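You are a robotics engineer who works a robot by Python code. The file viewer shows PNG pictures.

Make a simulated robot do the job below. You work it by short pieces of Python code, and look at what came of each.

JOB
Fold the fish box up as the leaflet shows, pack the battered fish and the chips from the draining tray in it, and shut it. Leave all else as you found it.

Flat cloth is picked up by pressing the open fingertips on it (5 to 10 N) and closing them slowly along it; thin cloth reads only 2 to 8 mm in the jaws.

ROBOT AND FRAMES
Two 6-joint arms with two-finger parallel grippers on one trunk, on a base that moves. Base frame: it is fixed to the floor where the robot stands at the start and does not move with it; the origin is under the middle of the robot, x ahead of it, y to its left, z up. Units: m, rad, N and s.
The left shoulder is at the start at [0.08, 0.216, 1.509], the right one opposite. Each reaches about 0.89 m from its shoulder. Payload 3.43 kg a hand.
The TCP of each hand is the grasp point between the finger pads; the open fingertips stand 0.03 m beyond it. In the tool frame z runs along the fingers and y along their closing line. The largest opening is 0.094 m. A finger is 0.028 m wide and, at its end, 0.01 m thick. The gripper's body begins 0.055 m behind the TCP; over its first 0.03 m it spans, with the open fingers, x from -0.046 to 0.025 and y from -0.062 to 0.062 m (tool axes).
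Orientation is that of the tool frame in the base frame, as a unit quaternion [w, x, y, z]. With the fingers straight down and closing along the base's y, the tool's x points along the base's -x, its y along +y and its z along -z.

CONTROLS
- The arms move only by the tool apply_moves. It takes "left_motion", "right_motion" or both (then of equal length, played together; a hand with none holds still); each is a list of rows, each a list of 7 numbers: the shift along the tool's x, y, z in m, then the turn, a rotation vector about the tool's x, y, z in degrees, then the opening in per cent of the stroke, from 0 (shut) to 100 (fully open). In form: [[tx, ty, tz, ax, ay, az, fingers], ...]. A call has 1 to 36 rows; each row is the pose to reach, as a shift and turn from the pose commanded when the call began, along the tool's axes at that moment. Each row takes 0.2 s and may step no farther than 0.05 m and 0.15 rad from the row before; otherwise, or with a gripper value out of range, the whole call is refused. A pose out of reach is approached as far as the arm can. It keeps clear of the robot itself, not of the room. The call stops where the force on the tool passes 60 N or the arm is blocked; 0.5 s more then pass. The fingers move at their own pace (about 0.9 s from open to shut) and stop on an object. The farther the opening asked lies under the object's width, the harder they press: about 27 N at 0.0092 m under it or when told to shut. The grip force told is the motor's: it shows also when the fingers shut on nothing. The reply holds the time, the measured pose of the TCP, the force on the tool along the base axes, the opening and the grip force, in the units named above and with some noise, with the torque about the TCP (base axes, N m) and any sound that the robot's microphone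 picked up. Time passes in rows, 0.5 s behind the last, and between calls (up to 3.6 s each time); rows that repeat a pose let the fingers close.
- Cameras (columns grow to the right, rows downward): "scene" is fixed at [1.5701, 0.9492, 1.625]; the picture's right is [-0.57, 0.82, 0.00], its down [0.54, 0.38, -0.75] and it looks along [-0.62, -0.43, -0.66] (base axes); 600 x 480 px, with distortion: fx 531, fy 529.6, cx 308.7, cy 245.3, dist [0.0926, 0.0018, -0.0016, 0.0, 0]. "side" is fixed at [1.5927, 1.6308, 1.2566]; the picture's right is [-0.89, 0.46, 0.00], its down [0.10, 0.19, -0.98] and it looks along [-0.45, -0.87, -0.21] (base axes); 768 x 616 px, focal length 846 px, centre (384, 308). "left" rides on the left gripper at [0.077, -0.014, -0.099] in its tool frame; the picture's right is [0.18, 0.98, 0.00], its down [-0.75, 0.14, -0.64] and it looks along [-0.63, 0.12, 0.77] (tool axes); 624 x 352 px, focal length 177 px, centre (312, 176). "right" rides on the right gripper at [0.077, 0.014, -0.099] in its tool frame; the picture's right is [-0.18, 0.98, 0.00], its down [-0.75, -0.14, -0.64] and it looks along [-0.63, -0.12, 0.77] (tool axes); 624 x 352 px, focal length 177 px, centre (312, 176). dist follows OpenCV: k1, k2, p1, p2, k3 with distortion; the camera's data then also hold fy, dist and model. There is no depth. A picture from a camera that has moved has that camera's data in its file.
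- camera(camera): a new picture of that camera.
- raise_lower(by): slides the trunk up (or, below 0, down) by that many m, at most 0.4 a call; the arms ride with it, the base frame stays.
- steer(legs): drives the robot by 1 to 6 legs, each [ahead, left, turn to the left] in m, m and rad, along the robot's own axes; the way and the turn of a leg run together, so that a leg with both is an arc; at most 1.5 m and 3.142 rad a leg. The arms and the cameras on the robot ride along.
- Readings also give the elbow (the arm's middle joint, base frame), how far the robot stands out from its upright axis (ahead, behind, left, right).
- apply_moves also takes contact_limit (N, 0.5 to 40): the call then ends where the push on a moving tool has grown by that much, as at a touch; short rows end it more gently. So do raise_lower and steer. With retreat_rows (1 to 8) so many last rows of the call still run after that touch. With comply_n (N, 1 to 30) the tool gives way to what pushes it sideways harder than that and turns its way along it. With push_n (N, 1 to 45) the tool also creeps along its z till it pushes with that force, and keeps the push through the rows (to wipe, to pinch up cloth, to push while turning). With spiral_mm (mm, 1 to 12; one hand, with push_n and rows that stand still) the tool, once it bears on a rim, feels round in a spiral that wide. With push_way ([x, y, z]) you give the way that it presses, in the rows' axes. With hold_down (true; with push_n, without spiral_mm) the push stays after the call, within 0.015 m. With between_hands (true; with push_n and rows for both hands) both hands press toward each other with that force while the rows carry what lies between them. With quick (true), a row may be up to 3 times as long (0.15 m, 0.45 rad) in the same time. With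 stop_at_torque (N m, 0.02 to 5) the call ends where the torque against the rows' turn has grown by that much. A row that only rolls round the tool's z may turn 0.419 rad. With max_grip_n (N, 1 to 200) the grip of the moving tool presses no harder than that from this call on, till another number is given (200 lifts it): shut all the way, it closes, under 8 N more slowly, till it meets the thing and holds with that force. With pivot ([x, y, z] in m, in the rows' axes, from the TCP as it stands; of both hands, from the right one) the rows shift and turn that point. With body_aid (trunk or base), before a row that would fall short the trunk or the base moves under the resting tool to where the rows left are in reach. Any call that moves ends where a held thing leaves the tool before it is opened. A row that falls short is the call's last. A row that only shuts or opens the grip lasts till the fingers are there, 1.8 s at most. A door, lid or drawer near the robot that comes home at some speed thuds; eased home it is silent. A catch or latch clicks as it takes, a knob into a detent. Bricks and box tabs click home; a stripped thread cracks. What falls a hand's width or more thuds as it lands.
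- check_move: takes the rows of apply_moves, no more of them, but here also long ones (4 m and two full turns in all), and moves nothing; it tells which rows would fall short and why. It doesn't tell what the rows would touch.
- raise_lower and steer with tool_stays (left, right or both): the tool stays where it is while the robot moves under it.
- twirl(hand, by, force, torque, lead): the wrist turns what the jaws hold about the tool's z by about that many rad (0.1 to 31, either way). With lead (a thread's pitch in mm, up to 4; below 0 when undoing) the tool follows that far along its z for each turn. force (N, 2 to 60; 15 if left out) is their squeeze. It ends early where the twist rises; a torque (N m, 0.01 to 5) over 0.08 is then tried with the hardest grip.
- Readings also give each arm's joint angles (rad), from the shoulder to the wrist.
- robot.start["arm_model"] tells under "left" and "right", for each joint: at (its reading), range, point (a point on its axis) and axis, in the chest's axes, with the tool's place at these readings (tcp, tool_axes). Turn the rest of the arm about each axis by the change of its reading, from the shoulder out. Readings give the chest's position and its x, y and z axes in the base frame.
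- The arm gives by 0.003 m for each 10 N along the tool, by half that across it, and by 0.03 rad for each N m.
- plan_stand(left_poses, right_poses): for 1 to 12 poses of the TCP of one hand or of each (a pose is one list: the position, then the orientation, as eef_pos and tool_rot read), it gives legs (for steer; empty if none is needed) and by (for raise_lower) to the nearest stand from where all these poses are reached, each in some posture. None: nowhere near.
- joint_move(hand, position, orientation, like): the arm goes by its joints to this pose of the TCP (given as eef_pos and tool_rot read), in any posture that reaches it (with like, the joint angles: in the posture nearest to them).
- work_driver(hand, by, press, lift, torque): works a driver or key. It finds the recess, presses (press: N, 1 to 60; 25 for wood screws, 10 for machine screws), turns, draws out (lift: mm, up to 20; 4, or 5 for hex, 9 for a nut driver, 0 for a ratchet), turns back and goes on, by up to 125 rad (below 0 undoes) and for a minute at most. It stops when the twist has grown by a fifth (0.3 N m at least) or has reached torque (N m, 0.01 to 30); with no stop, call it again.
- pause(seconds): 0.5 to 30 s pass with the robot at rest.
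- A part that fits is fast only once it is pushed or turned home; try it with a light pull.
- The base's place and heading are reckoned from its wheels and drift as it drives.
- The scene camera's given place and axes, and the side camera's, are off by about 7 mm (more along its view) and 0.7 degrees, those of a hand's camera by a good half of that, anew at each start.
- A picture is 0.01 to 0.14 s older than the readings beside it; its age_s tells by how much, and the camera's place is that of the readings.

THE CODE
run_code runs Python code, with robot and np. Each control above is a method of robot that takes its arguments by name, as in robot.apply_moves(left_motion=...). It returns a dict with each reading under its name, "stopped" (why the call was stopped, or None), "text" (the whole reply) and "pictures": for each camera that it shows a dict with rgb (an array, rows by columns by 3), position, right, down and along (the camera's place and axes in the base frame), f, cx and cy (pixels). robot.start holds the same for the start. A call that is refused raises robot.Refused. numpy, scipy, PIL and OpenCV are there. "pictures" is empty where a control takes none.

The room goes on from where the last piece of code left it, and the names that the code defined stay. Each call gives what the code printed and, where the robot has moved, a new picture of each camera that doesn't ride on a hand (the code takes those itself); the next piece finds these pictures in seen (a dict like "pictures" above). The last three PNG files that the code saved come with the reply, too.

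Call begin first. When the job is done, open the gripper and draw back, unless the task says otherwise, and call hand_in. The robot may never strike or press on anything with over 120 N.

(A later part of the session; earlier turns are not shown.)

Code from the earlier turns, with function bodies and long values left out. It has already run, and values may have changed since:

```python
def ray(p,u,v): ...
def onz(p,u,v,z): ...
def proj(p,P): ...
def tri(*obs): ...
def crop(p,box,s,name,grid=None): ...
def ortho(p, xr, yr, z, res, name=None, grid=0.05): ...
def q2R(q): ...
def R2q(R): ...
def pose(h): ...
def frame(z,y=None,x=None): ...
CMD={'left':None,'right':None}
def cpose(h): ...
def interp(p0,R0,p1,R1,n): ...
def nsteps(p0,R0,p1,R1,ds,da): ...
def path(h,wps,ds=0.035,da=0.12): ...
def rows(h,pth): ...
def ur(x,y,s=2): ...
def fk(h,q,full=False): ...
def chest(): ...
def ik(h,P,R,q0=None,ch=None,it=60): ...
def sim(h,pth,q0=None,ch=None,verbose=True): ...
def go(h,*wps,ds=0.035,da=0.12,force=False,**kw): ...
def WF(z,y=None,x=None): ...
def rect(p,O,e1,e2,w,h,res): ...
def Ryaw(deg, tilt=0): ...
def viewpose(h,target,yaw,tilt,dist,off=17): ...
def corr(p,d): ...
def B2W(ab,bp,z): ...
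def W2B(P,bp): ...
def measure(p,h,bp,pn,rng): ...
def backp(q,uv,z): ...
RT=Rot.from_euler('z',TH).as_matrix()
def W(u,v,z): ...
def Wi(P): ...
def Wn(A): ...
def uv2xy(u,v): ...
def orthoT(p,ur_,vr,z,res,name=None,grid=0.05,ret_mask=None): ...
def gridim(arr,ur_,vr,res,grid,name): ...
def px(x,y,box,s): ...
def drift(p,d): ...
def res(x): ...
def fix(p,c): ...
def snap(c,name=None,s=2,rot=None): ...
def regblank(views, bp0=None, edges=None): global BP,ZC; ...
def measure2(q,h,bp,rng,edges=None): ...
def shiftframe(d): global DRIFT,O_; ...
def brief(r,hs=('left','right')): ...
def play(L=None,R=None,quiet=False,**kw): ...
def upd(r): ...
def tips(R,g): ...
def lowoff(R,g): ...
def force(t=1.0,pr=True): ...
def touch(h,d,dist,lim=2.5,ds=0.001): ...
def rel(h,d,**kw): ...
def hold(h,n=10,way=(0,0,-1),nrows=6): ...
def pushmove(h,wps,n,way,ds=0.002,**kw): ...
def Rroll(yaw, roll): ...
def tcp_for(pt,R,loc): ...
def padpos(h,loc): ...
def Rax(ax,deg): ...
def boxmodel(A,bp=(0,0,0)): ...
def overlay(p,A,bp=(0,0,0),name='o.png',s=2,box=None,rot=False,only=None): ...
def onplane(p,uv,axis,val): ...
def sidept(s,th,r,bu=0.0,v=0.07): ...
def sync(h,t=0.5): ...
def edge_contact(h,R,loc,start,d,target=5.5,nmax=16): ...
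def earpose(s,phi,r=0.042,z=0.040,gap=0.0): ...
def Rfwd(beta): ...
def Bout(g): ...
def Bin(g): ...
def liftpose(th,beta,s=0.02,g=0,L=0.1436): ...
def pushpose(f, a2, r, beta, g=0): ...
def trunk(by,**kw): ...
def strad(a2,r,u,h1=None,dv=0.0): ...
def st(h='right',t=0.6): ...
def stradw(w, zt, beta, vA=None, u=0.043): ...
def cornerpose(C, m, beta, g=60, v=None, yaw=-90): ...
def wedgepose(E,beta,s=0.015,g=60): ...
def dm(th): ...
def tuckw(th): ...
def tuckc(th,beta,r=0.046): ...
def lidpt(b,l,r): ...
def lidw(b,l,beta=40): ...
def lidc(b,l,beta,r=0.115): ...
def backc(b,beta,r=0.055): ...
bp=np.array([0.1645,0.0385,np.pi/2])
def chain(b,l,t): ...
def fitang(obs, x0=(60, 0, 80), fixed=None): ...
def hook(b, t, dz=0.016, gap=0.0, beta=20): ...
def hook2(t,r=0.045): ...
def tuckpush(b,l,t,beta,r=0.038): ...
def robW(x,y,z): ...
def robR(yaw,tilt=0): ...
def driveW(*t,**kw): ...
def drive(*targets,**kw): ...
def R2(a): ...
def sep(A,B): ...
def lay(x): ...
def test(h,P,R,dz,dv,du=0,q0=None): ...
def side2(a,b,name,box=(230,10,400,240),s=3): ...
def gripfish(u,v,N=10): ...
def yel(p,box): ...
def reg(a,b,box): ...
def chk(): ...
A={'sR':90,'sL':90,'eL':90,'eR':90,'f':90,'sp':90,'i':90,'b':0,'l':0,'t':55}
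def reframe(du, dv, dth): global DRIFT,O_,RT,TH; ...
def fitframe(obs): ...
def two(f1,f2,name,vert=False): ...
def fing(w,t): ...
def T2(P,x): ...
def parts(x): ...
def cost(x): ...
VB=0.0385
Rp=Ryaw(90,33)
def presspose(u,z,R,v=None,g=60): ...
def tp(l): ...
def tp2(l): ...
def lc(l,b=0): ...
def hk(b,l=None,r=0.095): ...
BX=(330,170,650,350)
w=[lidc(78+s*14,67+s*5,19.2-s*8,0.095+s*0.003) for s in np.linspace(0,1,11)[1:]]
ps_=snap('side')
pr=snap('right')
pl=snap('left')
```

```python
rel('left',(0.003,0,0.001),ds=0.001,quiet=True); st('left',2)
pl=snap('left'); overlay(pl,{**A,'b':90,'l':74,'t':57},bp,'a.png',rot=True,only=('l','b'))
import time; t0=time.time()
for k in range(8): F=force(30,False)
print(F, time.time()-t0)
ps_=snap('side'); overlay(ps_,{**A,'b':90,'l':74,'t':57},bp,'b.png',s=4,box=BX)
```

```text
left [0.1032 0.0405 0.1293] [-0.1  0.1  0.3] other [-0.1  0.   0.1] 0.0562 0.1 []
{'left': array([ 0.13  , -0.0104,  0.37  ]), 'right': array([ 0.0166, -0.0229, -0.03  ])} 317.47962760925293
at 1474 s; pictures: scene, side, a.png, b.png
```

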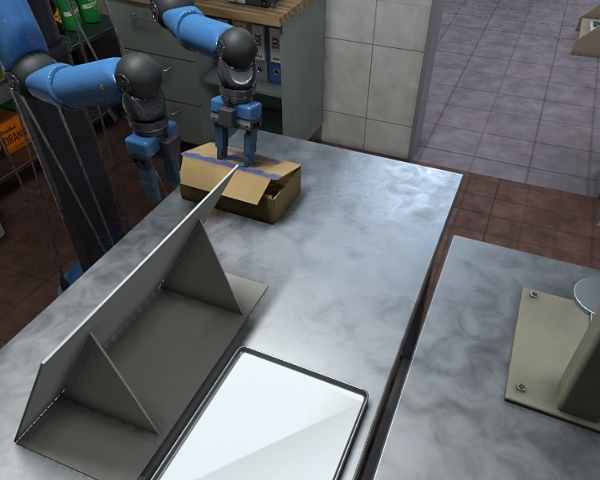

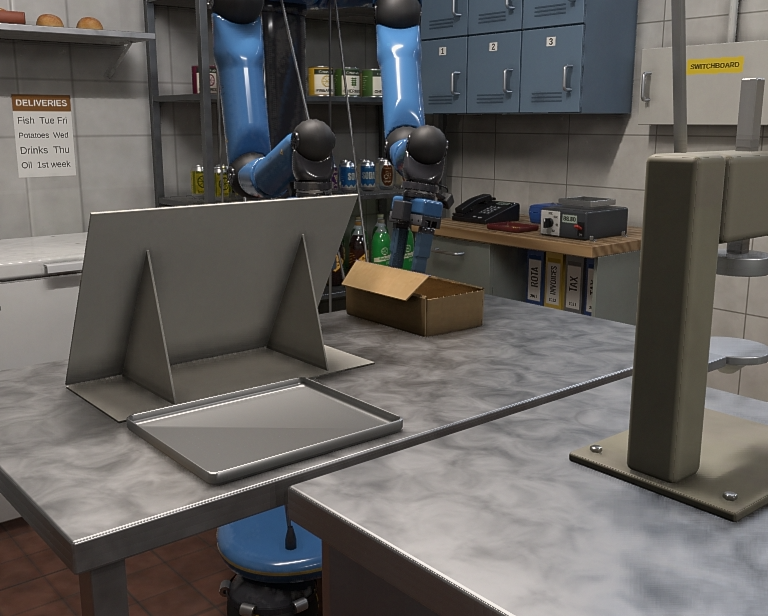

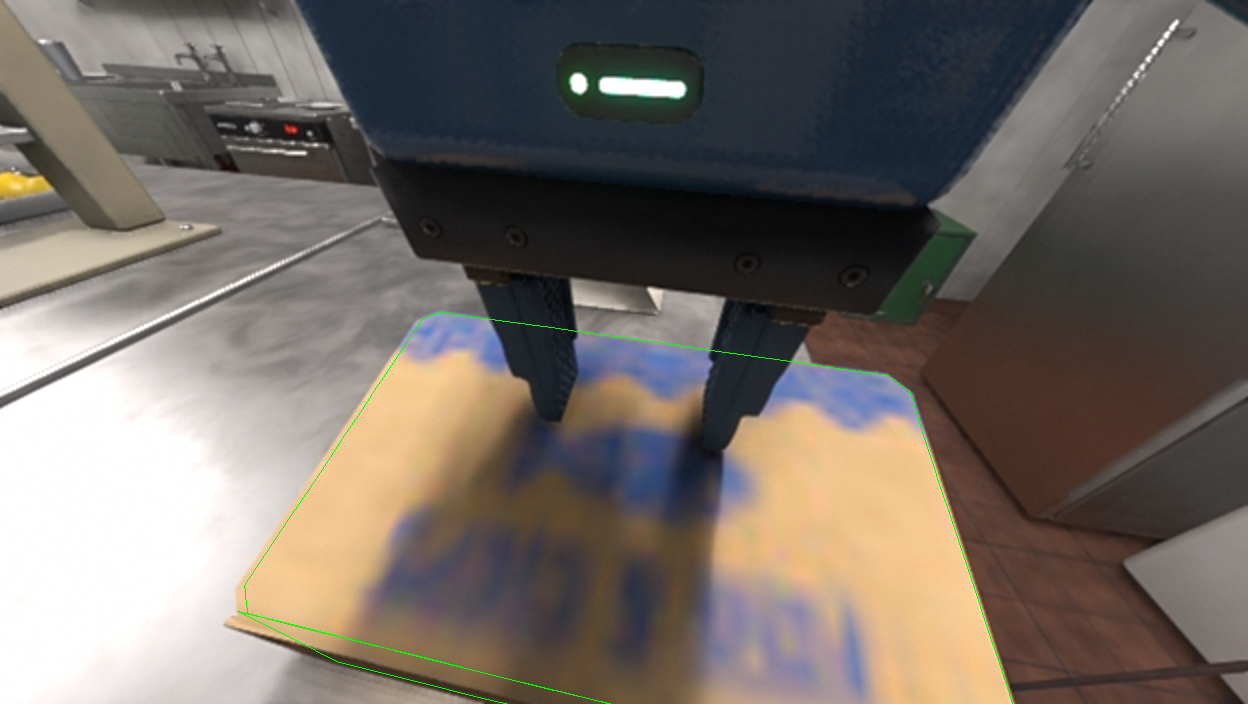

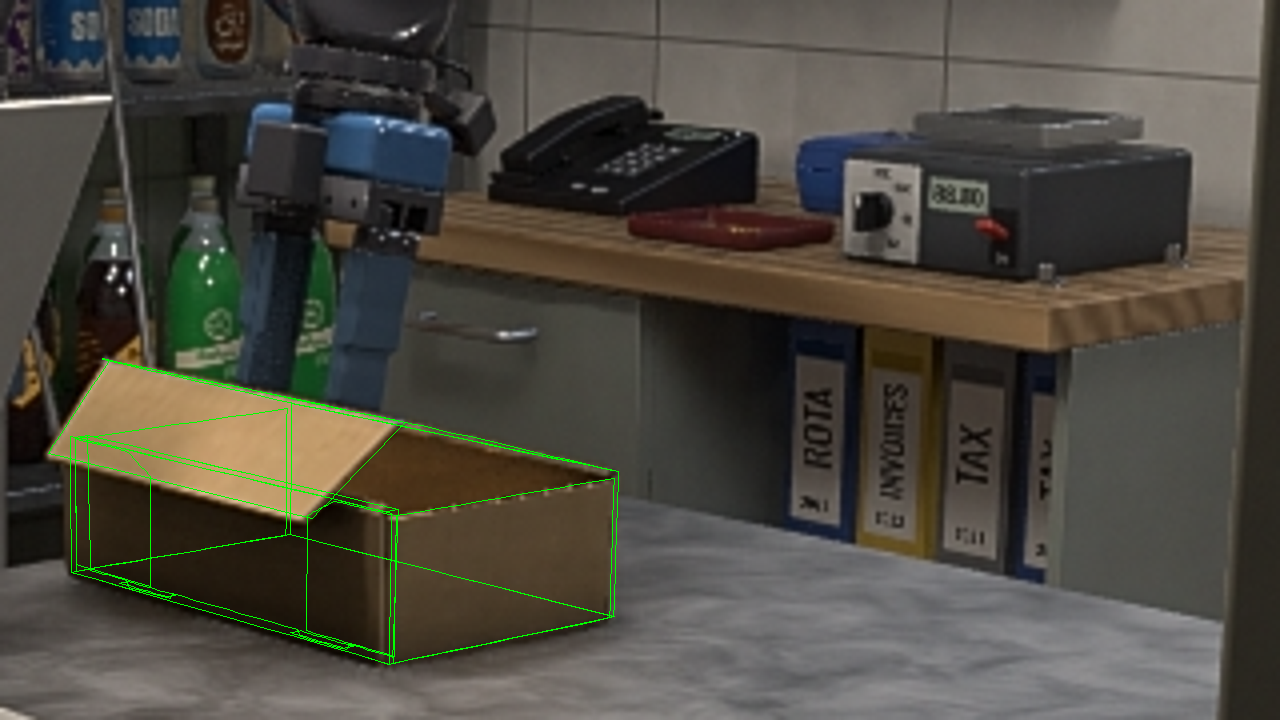

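```python
w=[lidc(91-s*18,73-s*14,11+s*14,0.099) for s in np.linspace(0,1,14)[1:]]
go('left',*w,ds=0.006,quiet=True); st('left',2)
rel('left',(-0.04,0,0.02),ds=0.01,quiet=True); st('left',3)
ps_=snap('side'); overlay(ps_,{**A,'b':80,'l':64,'t':57},bp,'b.png',s=4,box=BX)
pr=snap('right'); overlay(pr,{**A,'b':80,'l':64,'t':57},bp,'o.png',rot=True)
```

```text
left [0.0395 0.0399 0.1654] [ 0.1 -0.   0.1] other [-0.1 -0.   0.1] 0.0562 0.0 []
left [-0.0001  0.0406  0.185 ] [-0.  -0.  -0.1] other [-0.  -0.1 -0.3] 0.0562 0.1 []
at 1484 s; pictures: scene, side, b.png, o.png
```

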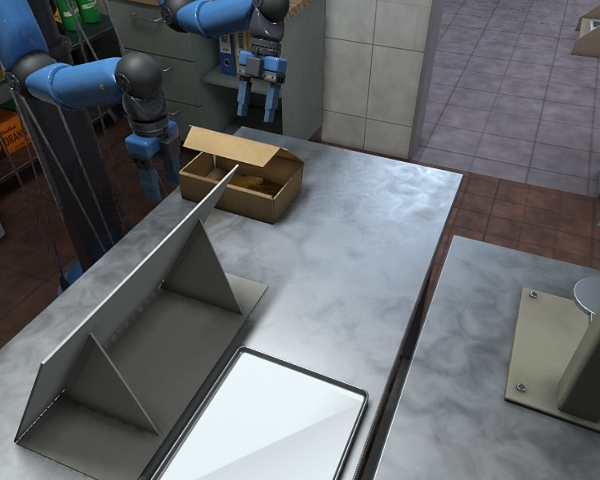

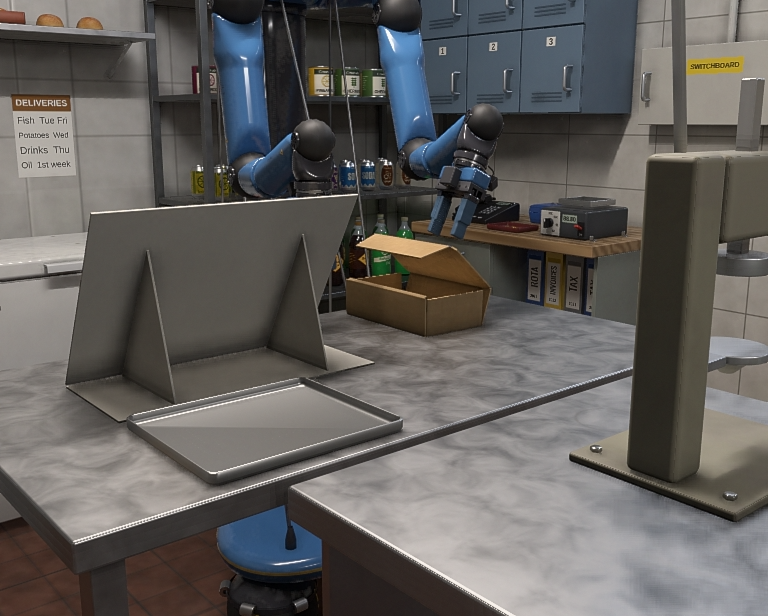

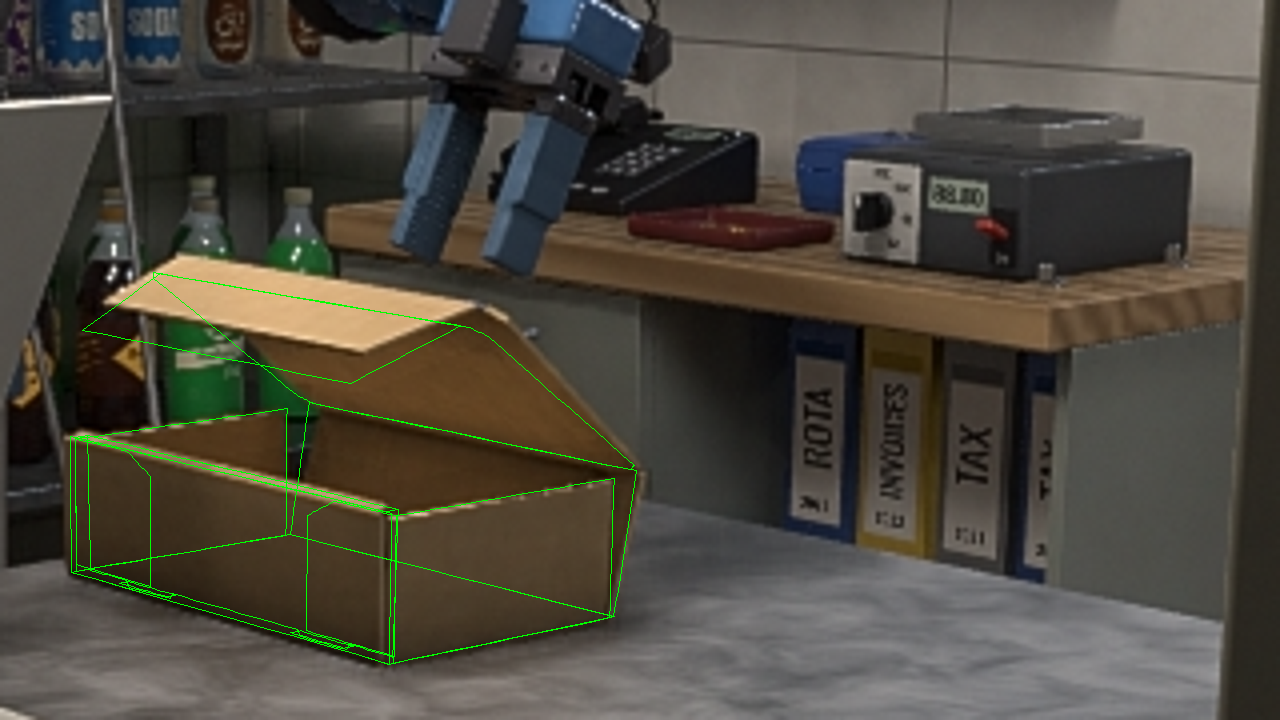

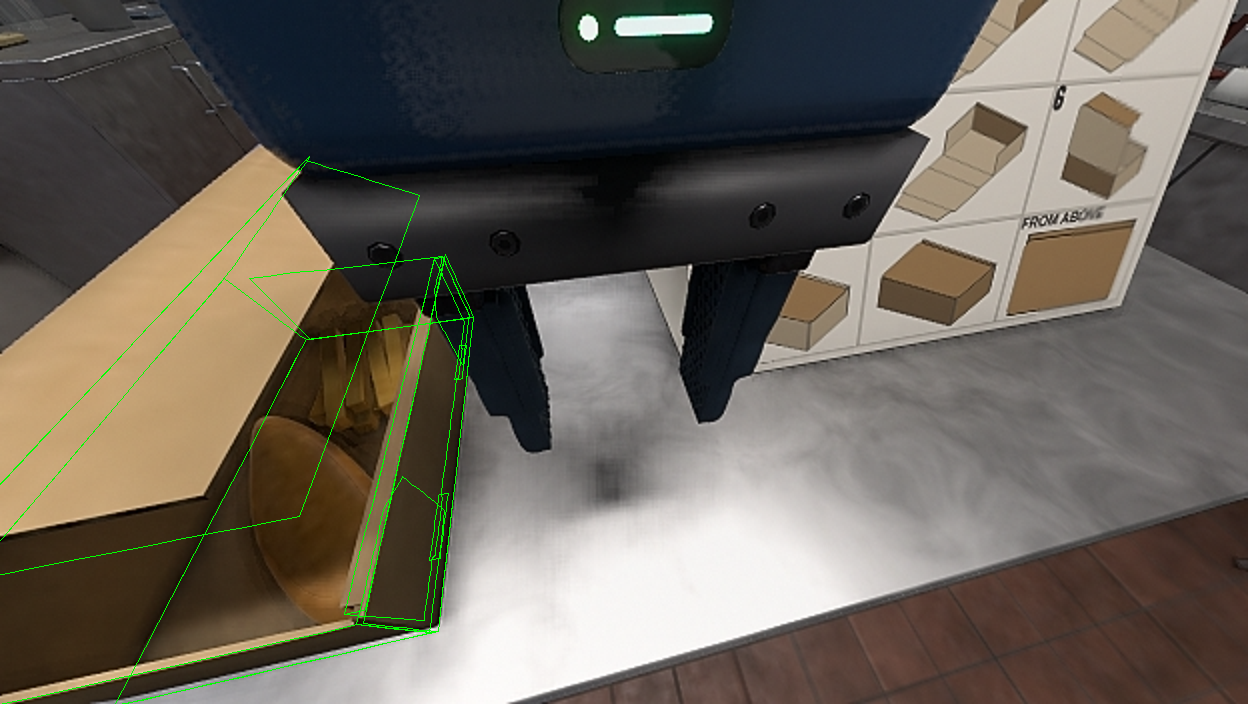

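```python
sp=lambda x,y: px(x,y,BX[:2],4)
x=fitang([(ps_,sp(365,350),'t',2),(ps_,sp(107,300),'t',3),(ps_,sp(473,306),'t',1),(ps_,sp(178,257),'t',0),(ps_,sp(643,471),'b',2),(pr,ur(207,496),'t',3)],x0=(76,62,57))
print(chain(*x))
from scipy.optimize import minimize
K=np.array([0.0034,0.005,0.004]); X0=x.copy()
def ptB(a,r): P1,P2,T=chain(*a); d,m=dm(a.sum()); return P2+r*d+0.003*m,d,m
def equil(Bt,r,a0):
    s=minimize(lambda a:(K*(a-X0)**2).sum(),a0,constraints=[{'type':'eq','fun':lambda a:(ptB(a,r)[0]-Bt)*100}],method='SLSQP',options={'ftol':1e-10}); a=s.x
    J=np.array([(ptB(a+e*1e-3,r)[0]-ptB(a-e*1e-3,r)[0])/2e-3*180/np.pi for e in np.eye(3)])
    F=np.linalg.lstsq(J,K*(a-X0),rcond=None)[0]; _,d,m=ptB(a,r)
    return a,F,-F@m,F@d
for r in(0.025,0.035,0.045):
    print('r',r)
    for tip in [(0.160,0.12),(0.155,0.10),(0.150,0.082),(0.148,0.070),(0.150,0.058),(0.152,0.048)]:
        a=X0.copy(); Bt=ptB(a,r)[0]
        for it in range(25):
            a,F,fn,ft=equil(Bt,r,a); Bt=Bt+0.7*(np.array(tip)-chain(*a)[2])
        print(tip,'B',Bt.round(4),'ang',a.round(1),'F',F.round(2),'n,t',round(fn,2),round(ft,2),'P2',chain(*a)[1].round(3))
```

```text
b,l,t [76.3 62.8 51.6] res [ 0.1 -2.4 -2.6 -2.3  1.5  0.   0.2 -0.2 -0.   0.2 -0.4 -2.7]
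(array([0.004 , 0.0687]), array([0.1034, 0.1548]), array([0.1624, 0.1437]))
r 0.025
(0.16, 0.12) B [0.1289 0.1363] ang [70.7 73.8 58.2] F [-0.83 -0.85] n,t 1.11 -0.43 P2 [0.105 0.143]
(0.155, 0.1) B [0.1272 0.1214] ang [65.7 83.2 63.8] F [-1.55 -1.41] n,t 2.02 -0.54 P2 [0.105 0.132]
(0.15, 0.082) B [0.1258 0.1075] ang [61.9 91.2 68.5] F [-2.19 -1.74] n,t 2.75 -0.48 P2 [0.105 0.122]
(0.148, 0.07) B [0.1265 0.0978] ang [60.9 95.7 70.8] F [-2.55 -1.83] n,t 3.12 -0.38 P2 [0.107 0.114]
(0.15, 0.058) B [0.1311 0.0876] ang [63.1 98.1 71.3] F [-2.71 -1.71] n,t 3.19 -0.29 P2 [0.113 0.106]
(0.152, 0.048) B [0.1352 0.0788] ang [65.6 99.6 71.3] F [-2.78 -1.56] n,t 3.18 -0.23 P2 [0.119 0.098]
r 0.035
(0.16, 0.12) B [0.1383 0.1328] ang [71.5 72.6 59.6] F [-0.75 -0.7 ] n,t 0.95 -0.41 P2 [0.105 0.144]
(0.155, 0.1) B [0.1362 0.1168] ang [67.4 81.  66.5] F [-1.41 -1.15] n,t 1.75 -0.5 P2 [0.106 0.134]
(0.15, 0.082) B [0.1344 0.1018] ang [64.6 88.1 72.2] F [-1.98 -1.4 ] n,t 2.39 -0.42 P2 [0.107 0.124]
(0.148, 0.07) B [0.1347 0.0914] ang [64.1 92.1 75.1] F [-2.3  -1.45] n,t 2.71 -0.31 P2 [0.11  0.117]
(0.15, 0.058) B [0.1387 0.0805] ang [66.4 94.5 75.7] F [-2.43 -1.34] n,t 2.77 -0.22 P2 [0.117 0.108]
(0.152, 0.048) B [0.1423 0.0712] ang [68.9 96.  75.6] F [-2.48 -1.22] n,t 2.76 -0.16 P2 [0.122 0.1  ]
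r 0.045
(0.16, 0.12) B [0.1476 0.129 ] ang [72.1 71.7 60.6] F [-0.7  -0.59] n,t 0.83 -0.39 P2 [0.105 0.145]
(0.155, 0.1) B [0.1447 0.1113] ang [68.7 79.3 68.5] F [-1.3  -0.95] n,t 1.54 -0.48 P2 [0.107 0.136]
(0.15, 0.082) B [0.142  0.0951] ang [66.6 85.7 75. ] F [-1.82 -1.14] n,t 2.11 -0.4 P2 [0.109 0.126]
(0.148, 0.07) B [0.1416 0.0839] ang [66.5 89.4 78.2] F [-2.1  -1.16] n,t 2.39 -0.29 P2 [0.113 0.119]
(0.15, 0.058) B [0.145  0.0724] ang [68.9 91.7 78.9] F [-2.21 -1.06] n,t 2.44 -0.2 P2 [0.12 0.11]
(0.152, 0.048) B [0.148  0.0628] ang [71.5 93.2 78.8] F [-2.24 -0.95] n,t 2.43 -0.14 P2 [0.125 0.102]
at 1484 s; pictures: none, as the robot has not moved
```

```python
X0=np.array([76.3,62.8,53.5]); rB=0.029
def Bfor(tip,a=None):
    a=X0.copy() if a is None else a; Bt=ptB(a,rB)[0]
    for it in range(20):
        a,F,fn,ft=equil(Bt,rB,a); Bt=Bt+0.7*(np.array(tip)-chain(*a)[2])
    return Bt,a,F,fn,ft
T0=chain(*X0)[2]; print(T0)
tips_=[T0,(0.164,0.13),(0.163,0.115),(0.158,0.10),(0.152,0.088),(0.148,0.078),(0.147,0.070),(0.148,0.062),(0.150,0.056),(0.152,0.050)]
PLAN=[]
for tp_ in tips_:
    Bt,a,F,fn,ft=Bfor(tp_); PLAN.append((Bt,a)); print(np.round(tp_,3),Bt.round(4),a.round(1),F.round(2),round(fn,2),round(ft,2))
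def Bpose(Bt,a,beta,lean=0,g=60):
    m=dm(a.sum())[1]; R=RT@Rax((1,0,0),lean)@RT.T@Ryaw(90,beta); c=Bt+0.004*m
    return (W(c[0],VB,c[1])-R@np.array([-0.010,0,0.026]),R,g)
c,C=chest(); print(Wi(c))
for lean in(0,8):
  for dv in(0,-0.05):
    print(lean,dv,[test('right',*Bpose(Bt,a,5,lean)[:2],0,dv)[:2] for Bt,a in (PLAN[0],PLAN[3],PLAN[-1])], test('right',Bpose(*PLAN[0],5,lean)[0]+[0,0,0.015],Bpose(*PLAN[0],5,lean)[1],0,dv)[:2])
for dv in(0,-0.05):
  for be in(35,45):
    P,R,g=backc(66,be,0.026); print(be,Wi(P),Wi(P)[2]-lowoff(R,g),test('left',P,R,0,dv)[:2])
```

```text
[0.162  0.1417]
[0.162 0.142] [0.1324 0.1514] [76.3 62.8 53.5] [0. 0.] 0.0 0.0
[0.164 0.13 ] [0.1355 0.1426] [75.4 66.9 56.1] [-0.27 -0.3 ] 0.37 -0.16
[0.163 0.115] [0.1365 0.1313] [73.  72.9 60.1] [-0.72 -0.71] 0.95 -0.33
[0.158 0.1  ] [0.134  0.1199] [69.  80.1 65.1] [-1.28 -1.12] 1.65 -0.43
[0.152 0.088] [0.1305 0.1106] [65.1 86.2 69.6] [-1.79 -1.44] 2.26 -0.41
[0.148 0.078] [0.1288 0.1025] [62.8 90.8 72.7] [-2.18 -1.61] 2.69 -0.33
[0.147 0.07 ] [0.1295 0.0958] [62.6 93.5 74.3] [-2.39 -1.65] 2.89 -0.26
[0.148 0.062] [0.1322 0.0888] [63.8 95.3 74.8] [-2.51 -1.59] 2.96 -0.19
[0.15  0.056] [0.1353 0.0834] [65.6 96.  74.6] [-2.52 -1.49] 2.92 -0.16
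[0.152 0.05 ] [0.1384 0.078 ] [67.6 96.6 74.2] [-2.52 -1.39] 2.87 -0.13
[ 0.0009 -0.47    0.6219]
0 0 [(0.0001, np.float64(0.0)), (0.0002, np.float64(0.1)), (0.0, np.float64(0.22))] (0.0144, np.float64(0.0))
0 -0.05 [(0.0, np.float64(0.07)), (0.0, np.float64(0.16)), (0.0, np.float64(0.29))] (0.0, np.float64(0.03))
8 0 [(0.0, np.float64(0.12)), (0.0, np.float64(0.21)), (0.0, np.float64(0.34))] (0.0, np.float64(0.07))
8 -0.05 [(0.0, np.float64(0.17)), (0.0, np.float64(0.26)), (0.0, np.float64(0.39))] (0.0, np.float64(0.13))
35 [-0.0196  0.0385  0.0377] 0.005062582747595974 (0.0, np.float64(0.64))
45 [-0.0219  0.0385  0.0334] 0.0023060355239537013 (0.0, np.float64(0.66))
35 [-0.0196  0.0385  0.0377] 0.005062582747595974 (0.0, np.float64(0.7))
45 [-0.0219  0.0385  0.0334] 0.0023060355239537013 (0.0, np.float64(0.73))
at 1484 s; pictures: none, as the robot has not moved
```

```python
P,R,g=backc(72,36,0.025); print(Wi(P),Wi(P)[2]-lowoff(R,g))
go('left',(W(-0.07,0.04,0.15),R,60),(P+RT@np.array([-0.035,0,0.03]),R),(P+RT@np.array([-0.015,0,0.002]),R),ds=0.02,quiet=True); sync('left')
go('left',(P,R),ds=0.003,quiet=True); st('left')
def BP(Bt,a,beta=5): 
    P,R,g=Bpose(Bt,a,beta,8,0); return (P+[0,0,0.001],R,0)
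P,R,g=BP(*PLAN[0])
go('right',(W(0.26,0.03,0.16),RT@Rax((1,0,0),10)@RT.T@Ryaw(45,3),0),(W(0.23,0.035,0.19),R,0),(P+[0,0,0.012],R,0),ds=0.02,quiet=True); st('right')
pr=snap('right'); overlay(pr,{**A,'b':X0[0],'l':X0[1],'t':X0[2]},bp,'o.png',rot=True)
pl=snap('left'); overlay(pl,{**A,'b':X0[0],'l':X0[1],'t':X0[2]},bp,'a.png',rot=True,only=('b','l'))
ps_=snap('side'); overlay(ps_,{**A,'b':X0[0],'l':X0[1],'t':X0[2]},bp,'b.png',s=4,box=BX)
```

```text
[-0.0173  0.0385  0.038 ] 0.00547037991423506
left [-0.0177  0.0377  0.0381] [-0.4  0.3 -0.4] other [-0.2  0.   0.3] 0.0562 0.0 []
right [0.145  0.0339 0.1951] [ 0.3 -0.   0.3] other [-0.6 -0.3 -0.1] 0.0002 5.1 []
at 1494 s; pictures: scene, side, o.png, a.png, b.png
```

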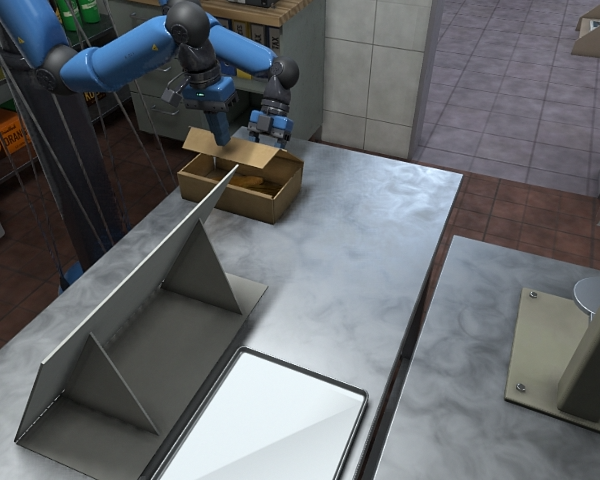

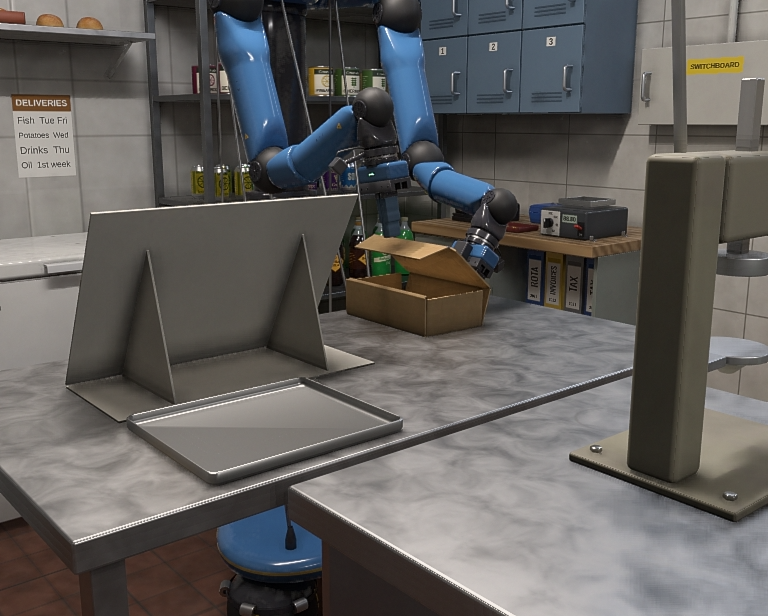

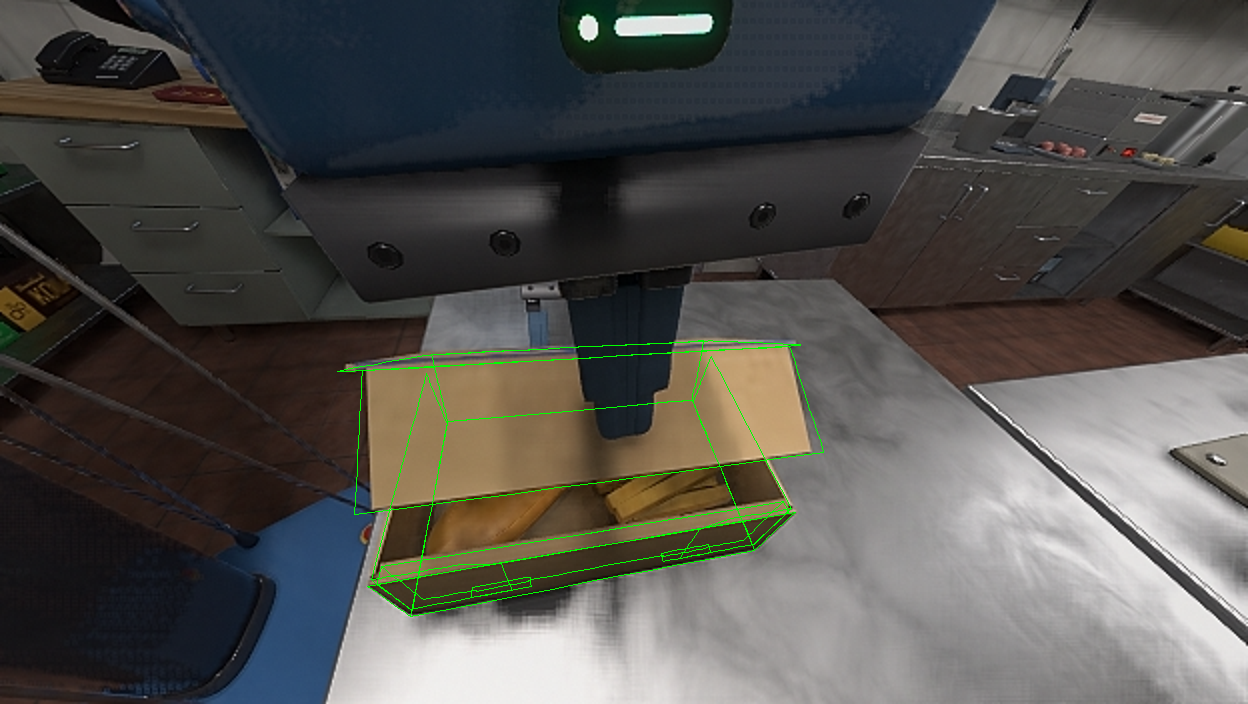

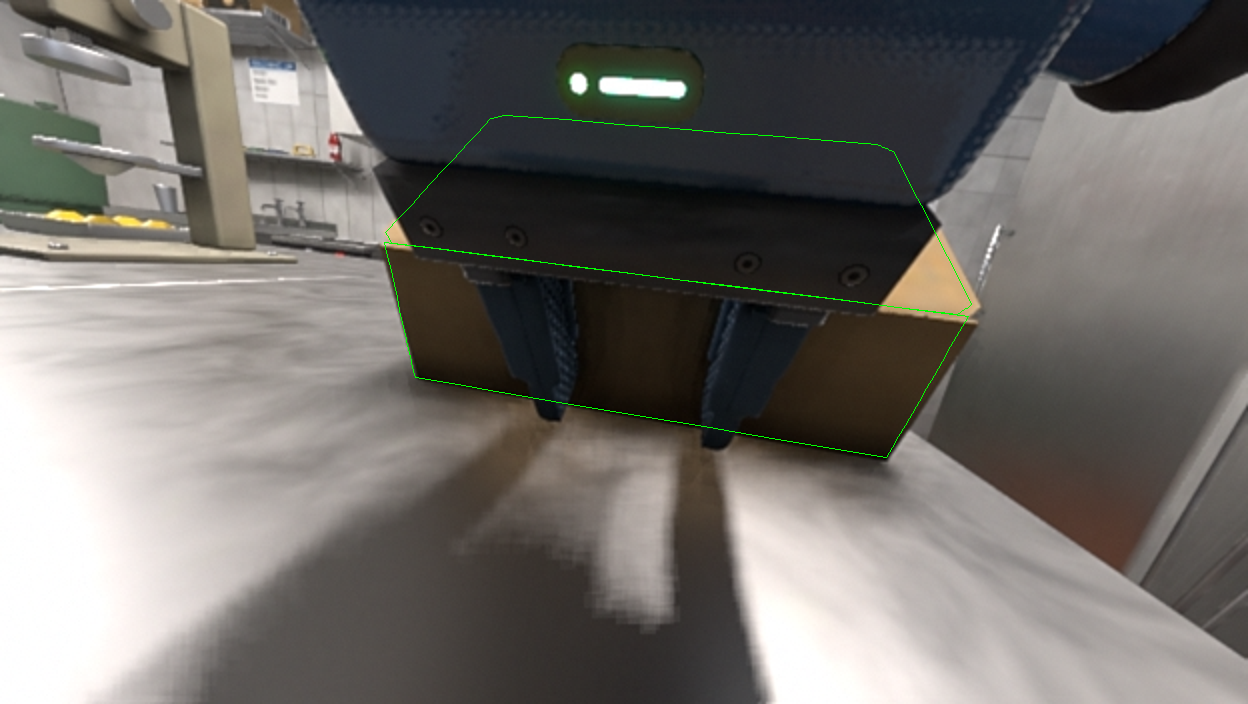

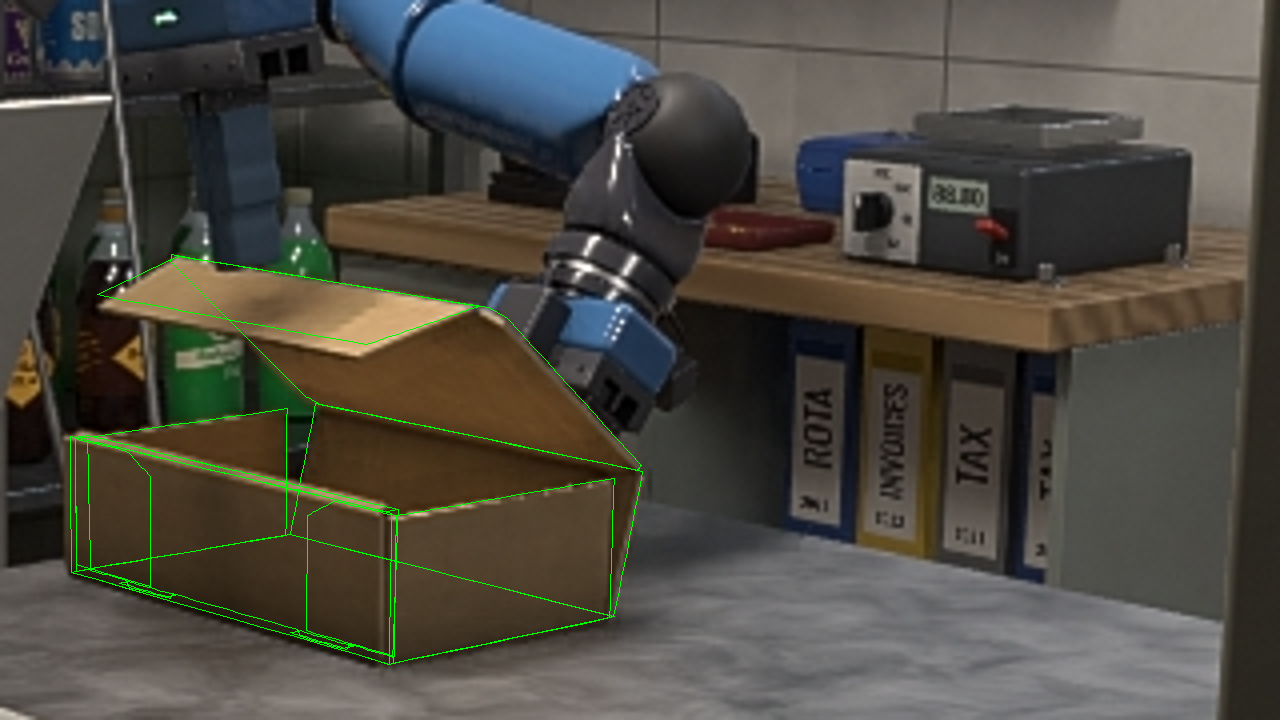

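```python
def look(a,tag=None):
    global pr,ps_,pl
    AA={**A,'b':a[0],'l':a[1],'t':a[2]}
    pr=snap('right'); overlay(pr,AA,bp,'o.png',rot=True,only=('t','sp','f'))
    ps_=snap('side'); overlay(ps_,AA,bp,'b.png',s=6,box=(330,220,530,350),only=('t','l','b','sp'))
go('right',*[BP(*PLAN[k]) for k in range(0,5)],ds=0.003,quiet=True); st('right',1)
look(PLAN[4][1])
```

```text
right [0.1452 0.0355 0.1415] [1.9 0.6 1.1] other [-2.7 -0.1 -1.4] 0.0002 4.8 []
at 1499 s; pictures: scene, side, o.png, b.png
```

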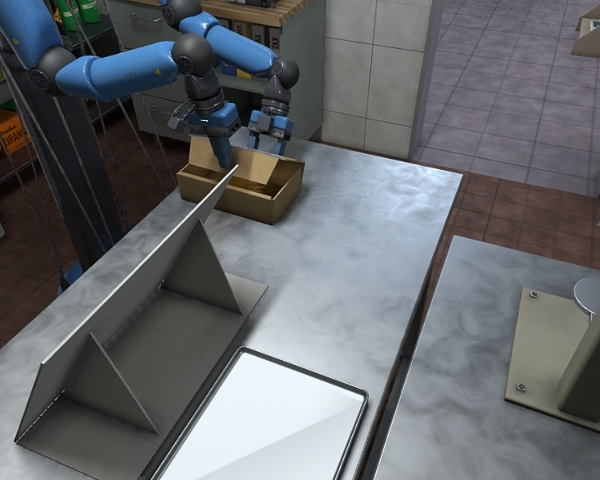

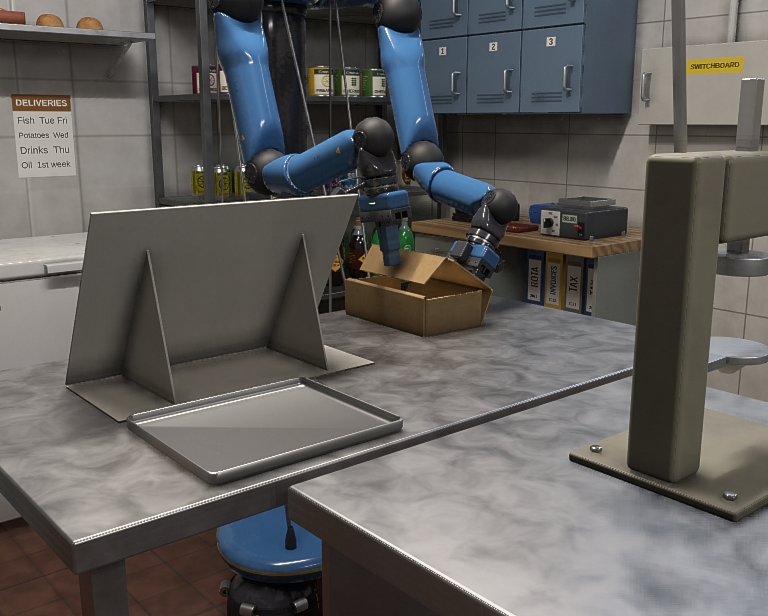

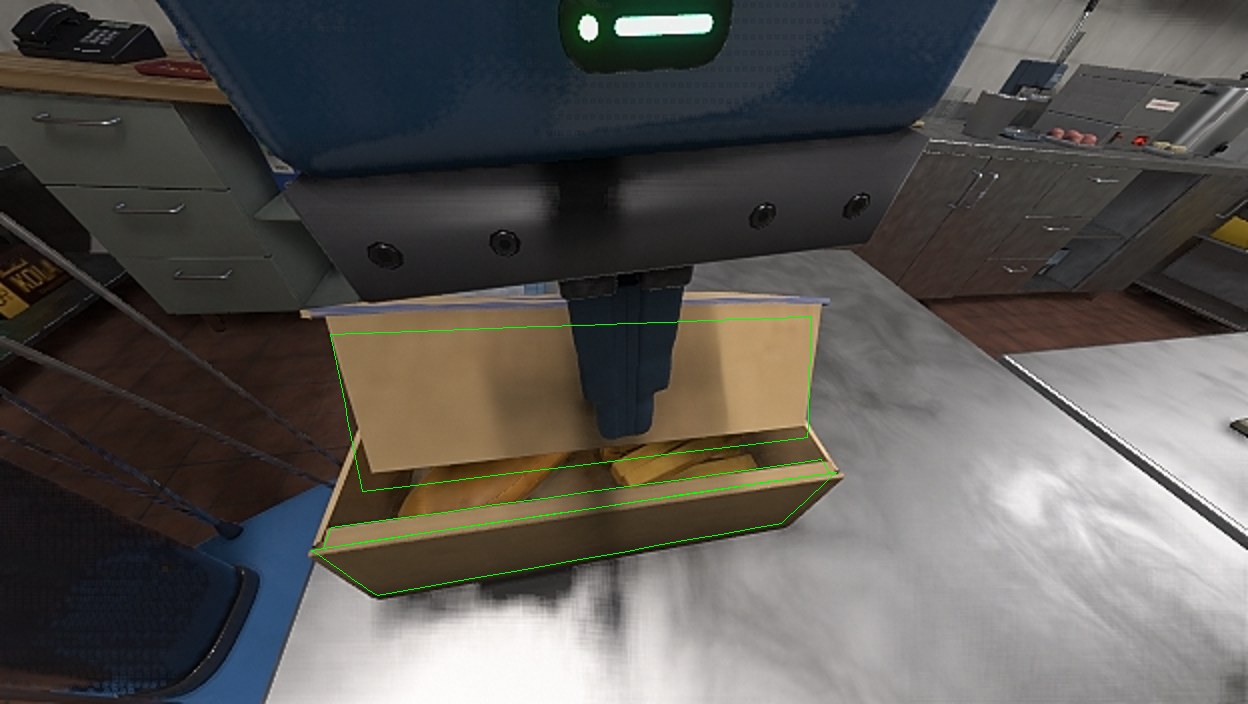

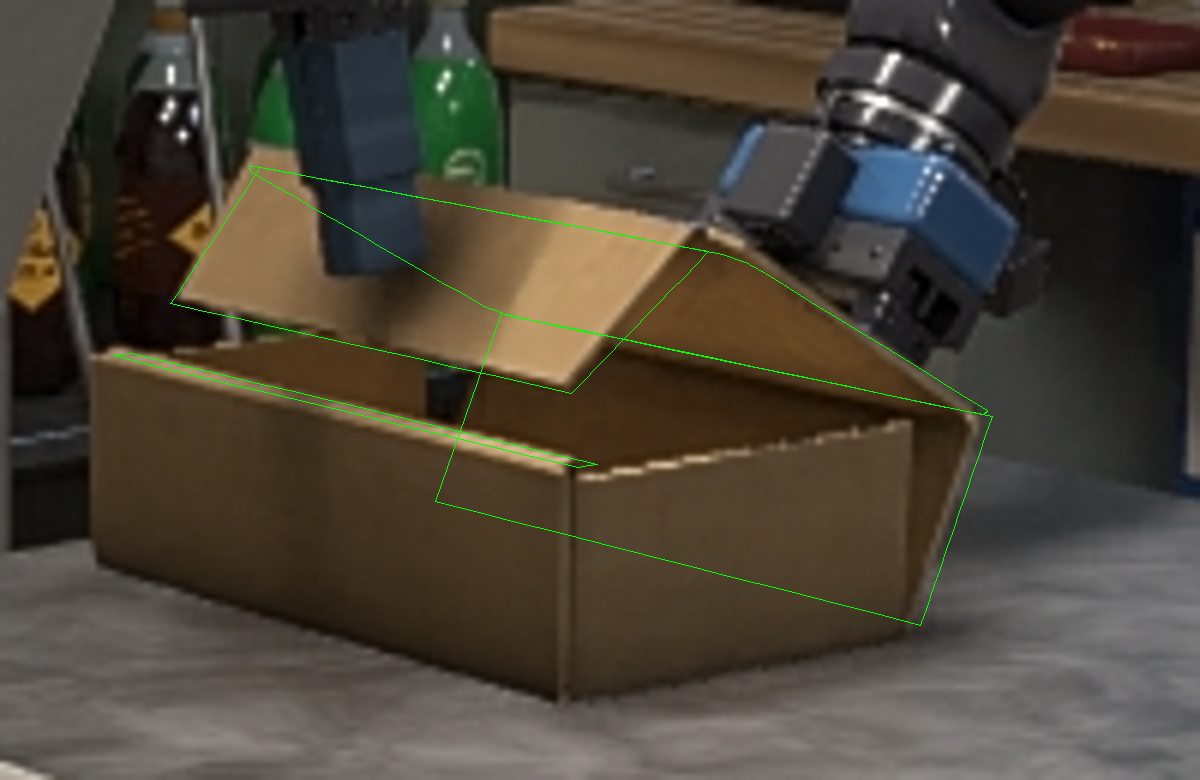

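```python
sp6=lambda x,y: px(x,y,(330,220),6)
x=fitang([(ps_,sp6(570,387),'t',2),(ps_,sp6(177,297),'t',3),(ps_,sp6(700,228),'t',1),(ps_,sp6(978,415),'b',2),(pr,ur(371,472),'t',3),(pr,ur(807,426),'t',2),(pr,ur(326,317),'t',0),(pr,ur(822,304),'t',1)],x0=(70,80,78)); print(chain(*x))
rel('right',(0.002,0,-0.022),ds=0.002,quiet=True); st('right',1)
look((70,89,82))
```

```text
b,l,t [68.4 79.8 80.6] res [ 2.7 -0.4  1.3 -0.2  1.5 -0.4  1.  -0.3  2.9 -1.2  1.9  0.3  2.3 -0.7  1.6 -0.3]
(array([-0.0051,  0.0658]), array([0.1067, 0.1351]), array([0.1462, 0.09  ]))
right [0.1455 0.0358 0.1188] [ 2.4 -0.2  1.3] other [-2.6 -0.2 -1.5] 0.0002 4.9 []
at 1503 s; pictures: scene, side, o.png, b.png
```

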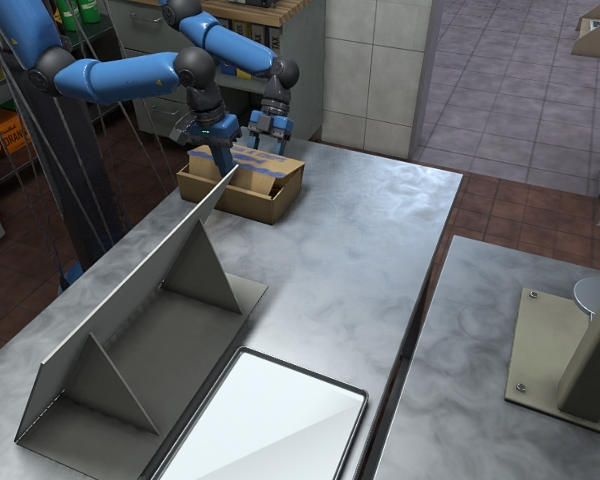

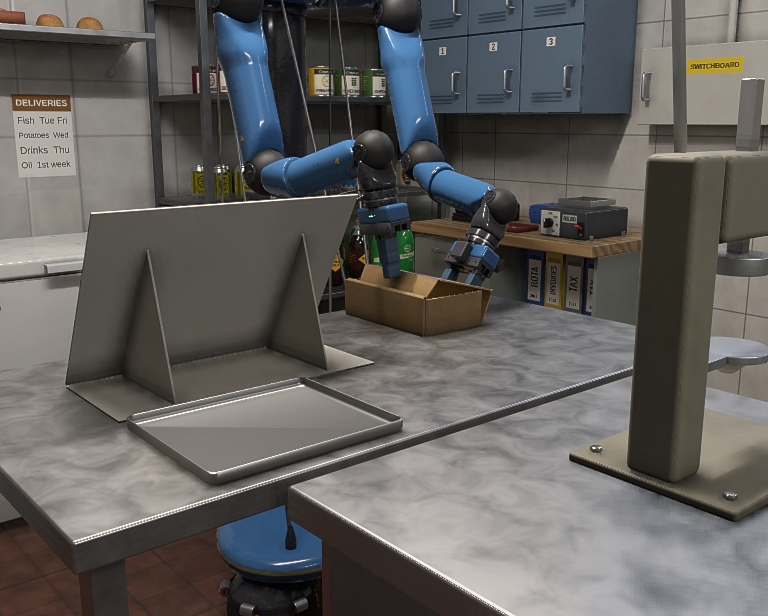

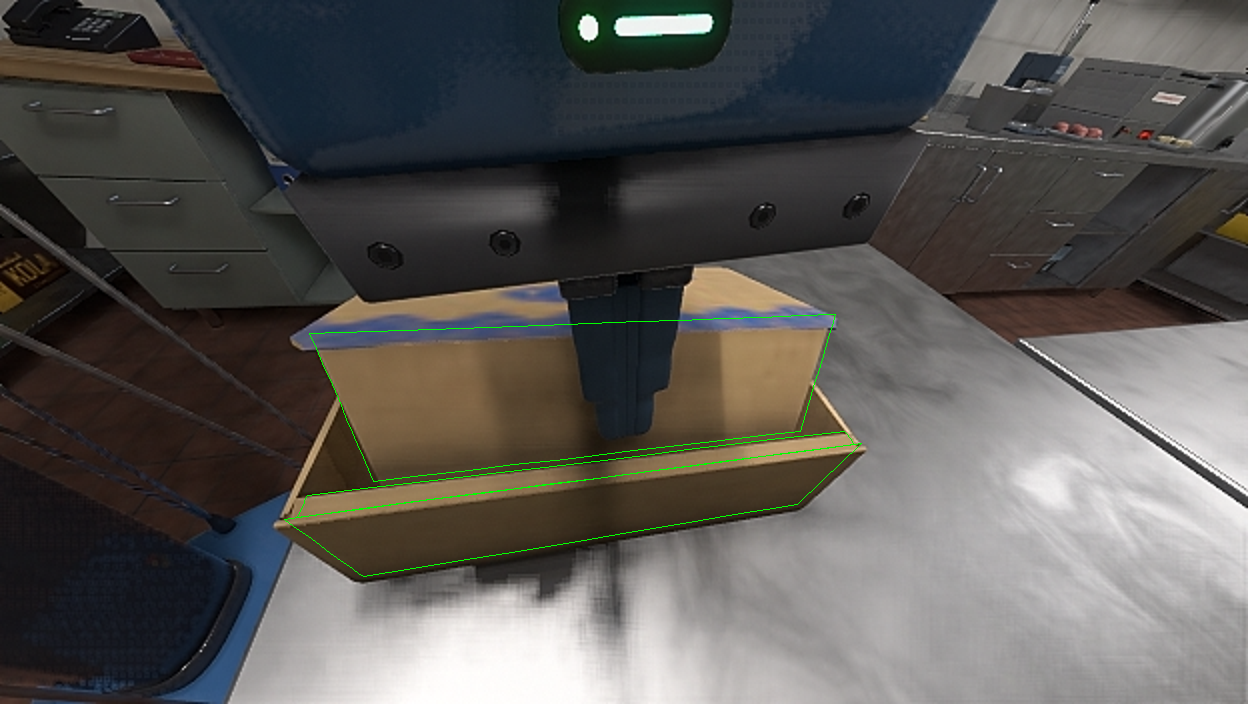

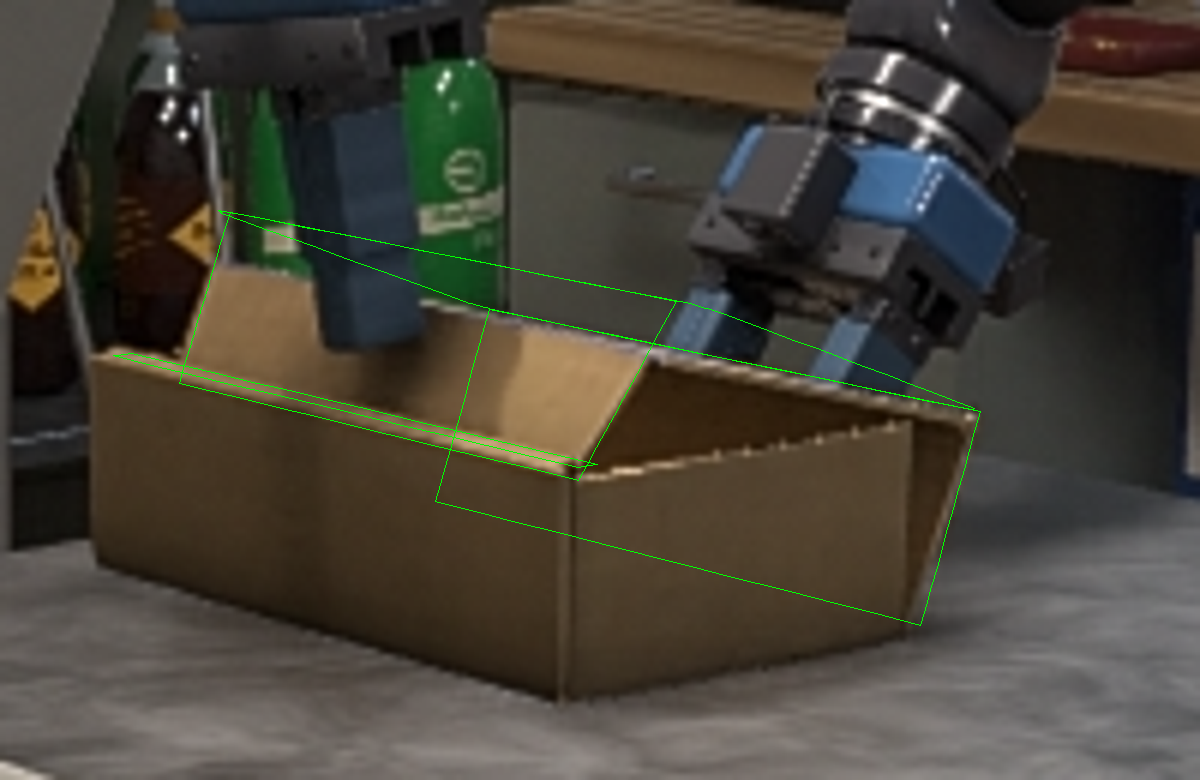

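```python
rel('right',(0.005,0,-0.004),ds=0.001,quiet=True); st('right',1)
rel('left',(-0.003,0,0.0005),ds=0.001,quiet=True); st('right',1)
rel('left',(-0.006,0,0.001),ds=0.001,quiet=True); st('right',1)
look((68,97,82))
```

```text
right [0.1524 0.0355 0.1153] [0.2 0.1 0.3] other [-0.4 -0.   0.1] 0.0002 4.8 []
right [0.1524 0.0355 0.1153] [-0.1  0.1  0.2] other [0.2 0.2 0. ] 0.0002 5.1 []
right [0.1524 0.0355 0.1153] [-0.1 -0.1 -0.3] other [-0.1  0.  -0.1] 0.0002 4.8 []
at 1510 s; pictures: scene, side, o.png, b.png
```

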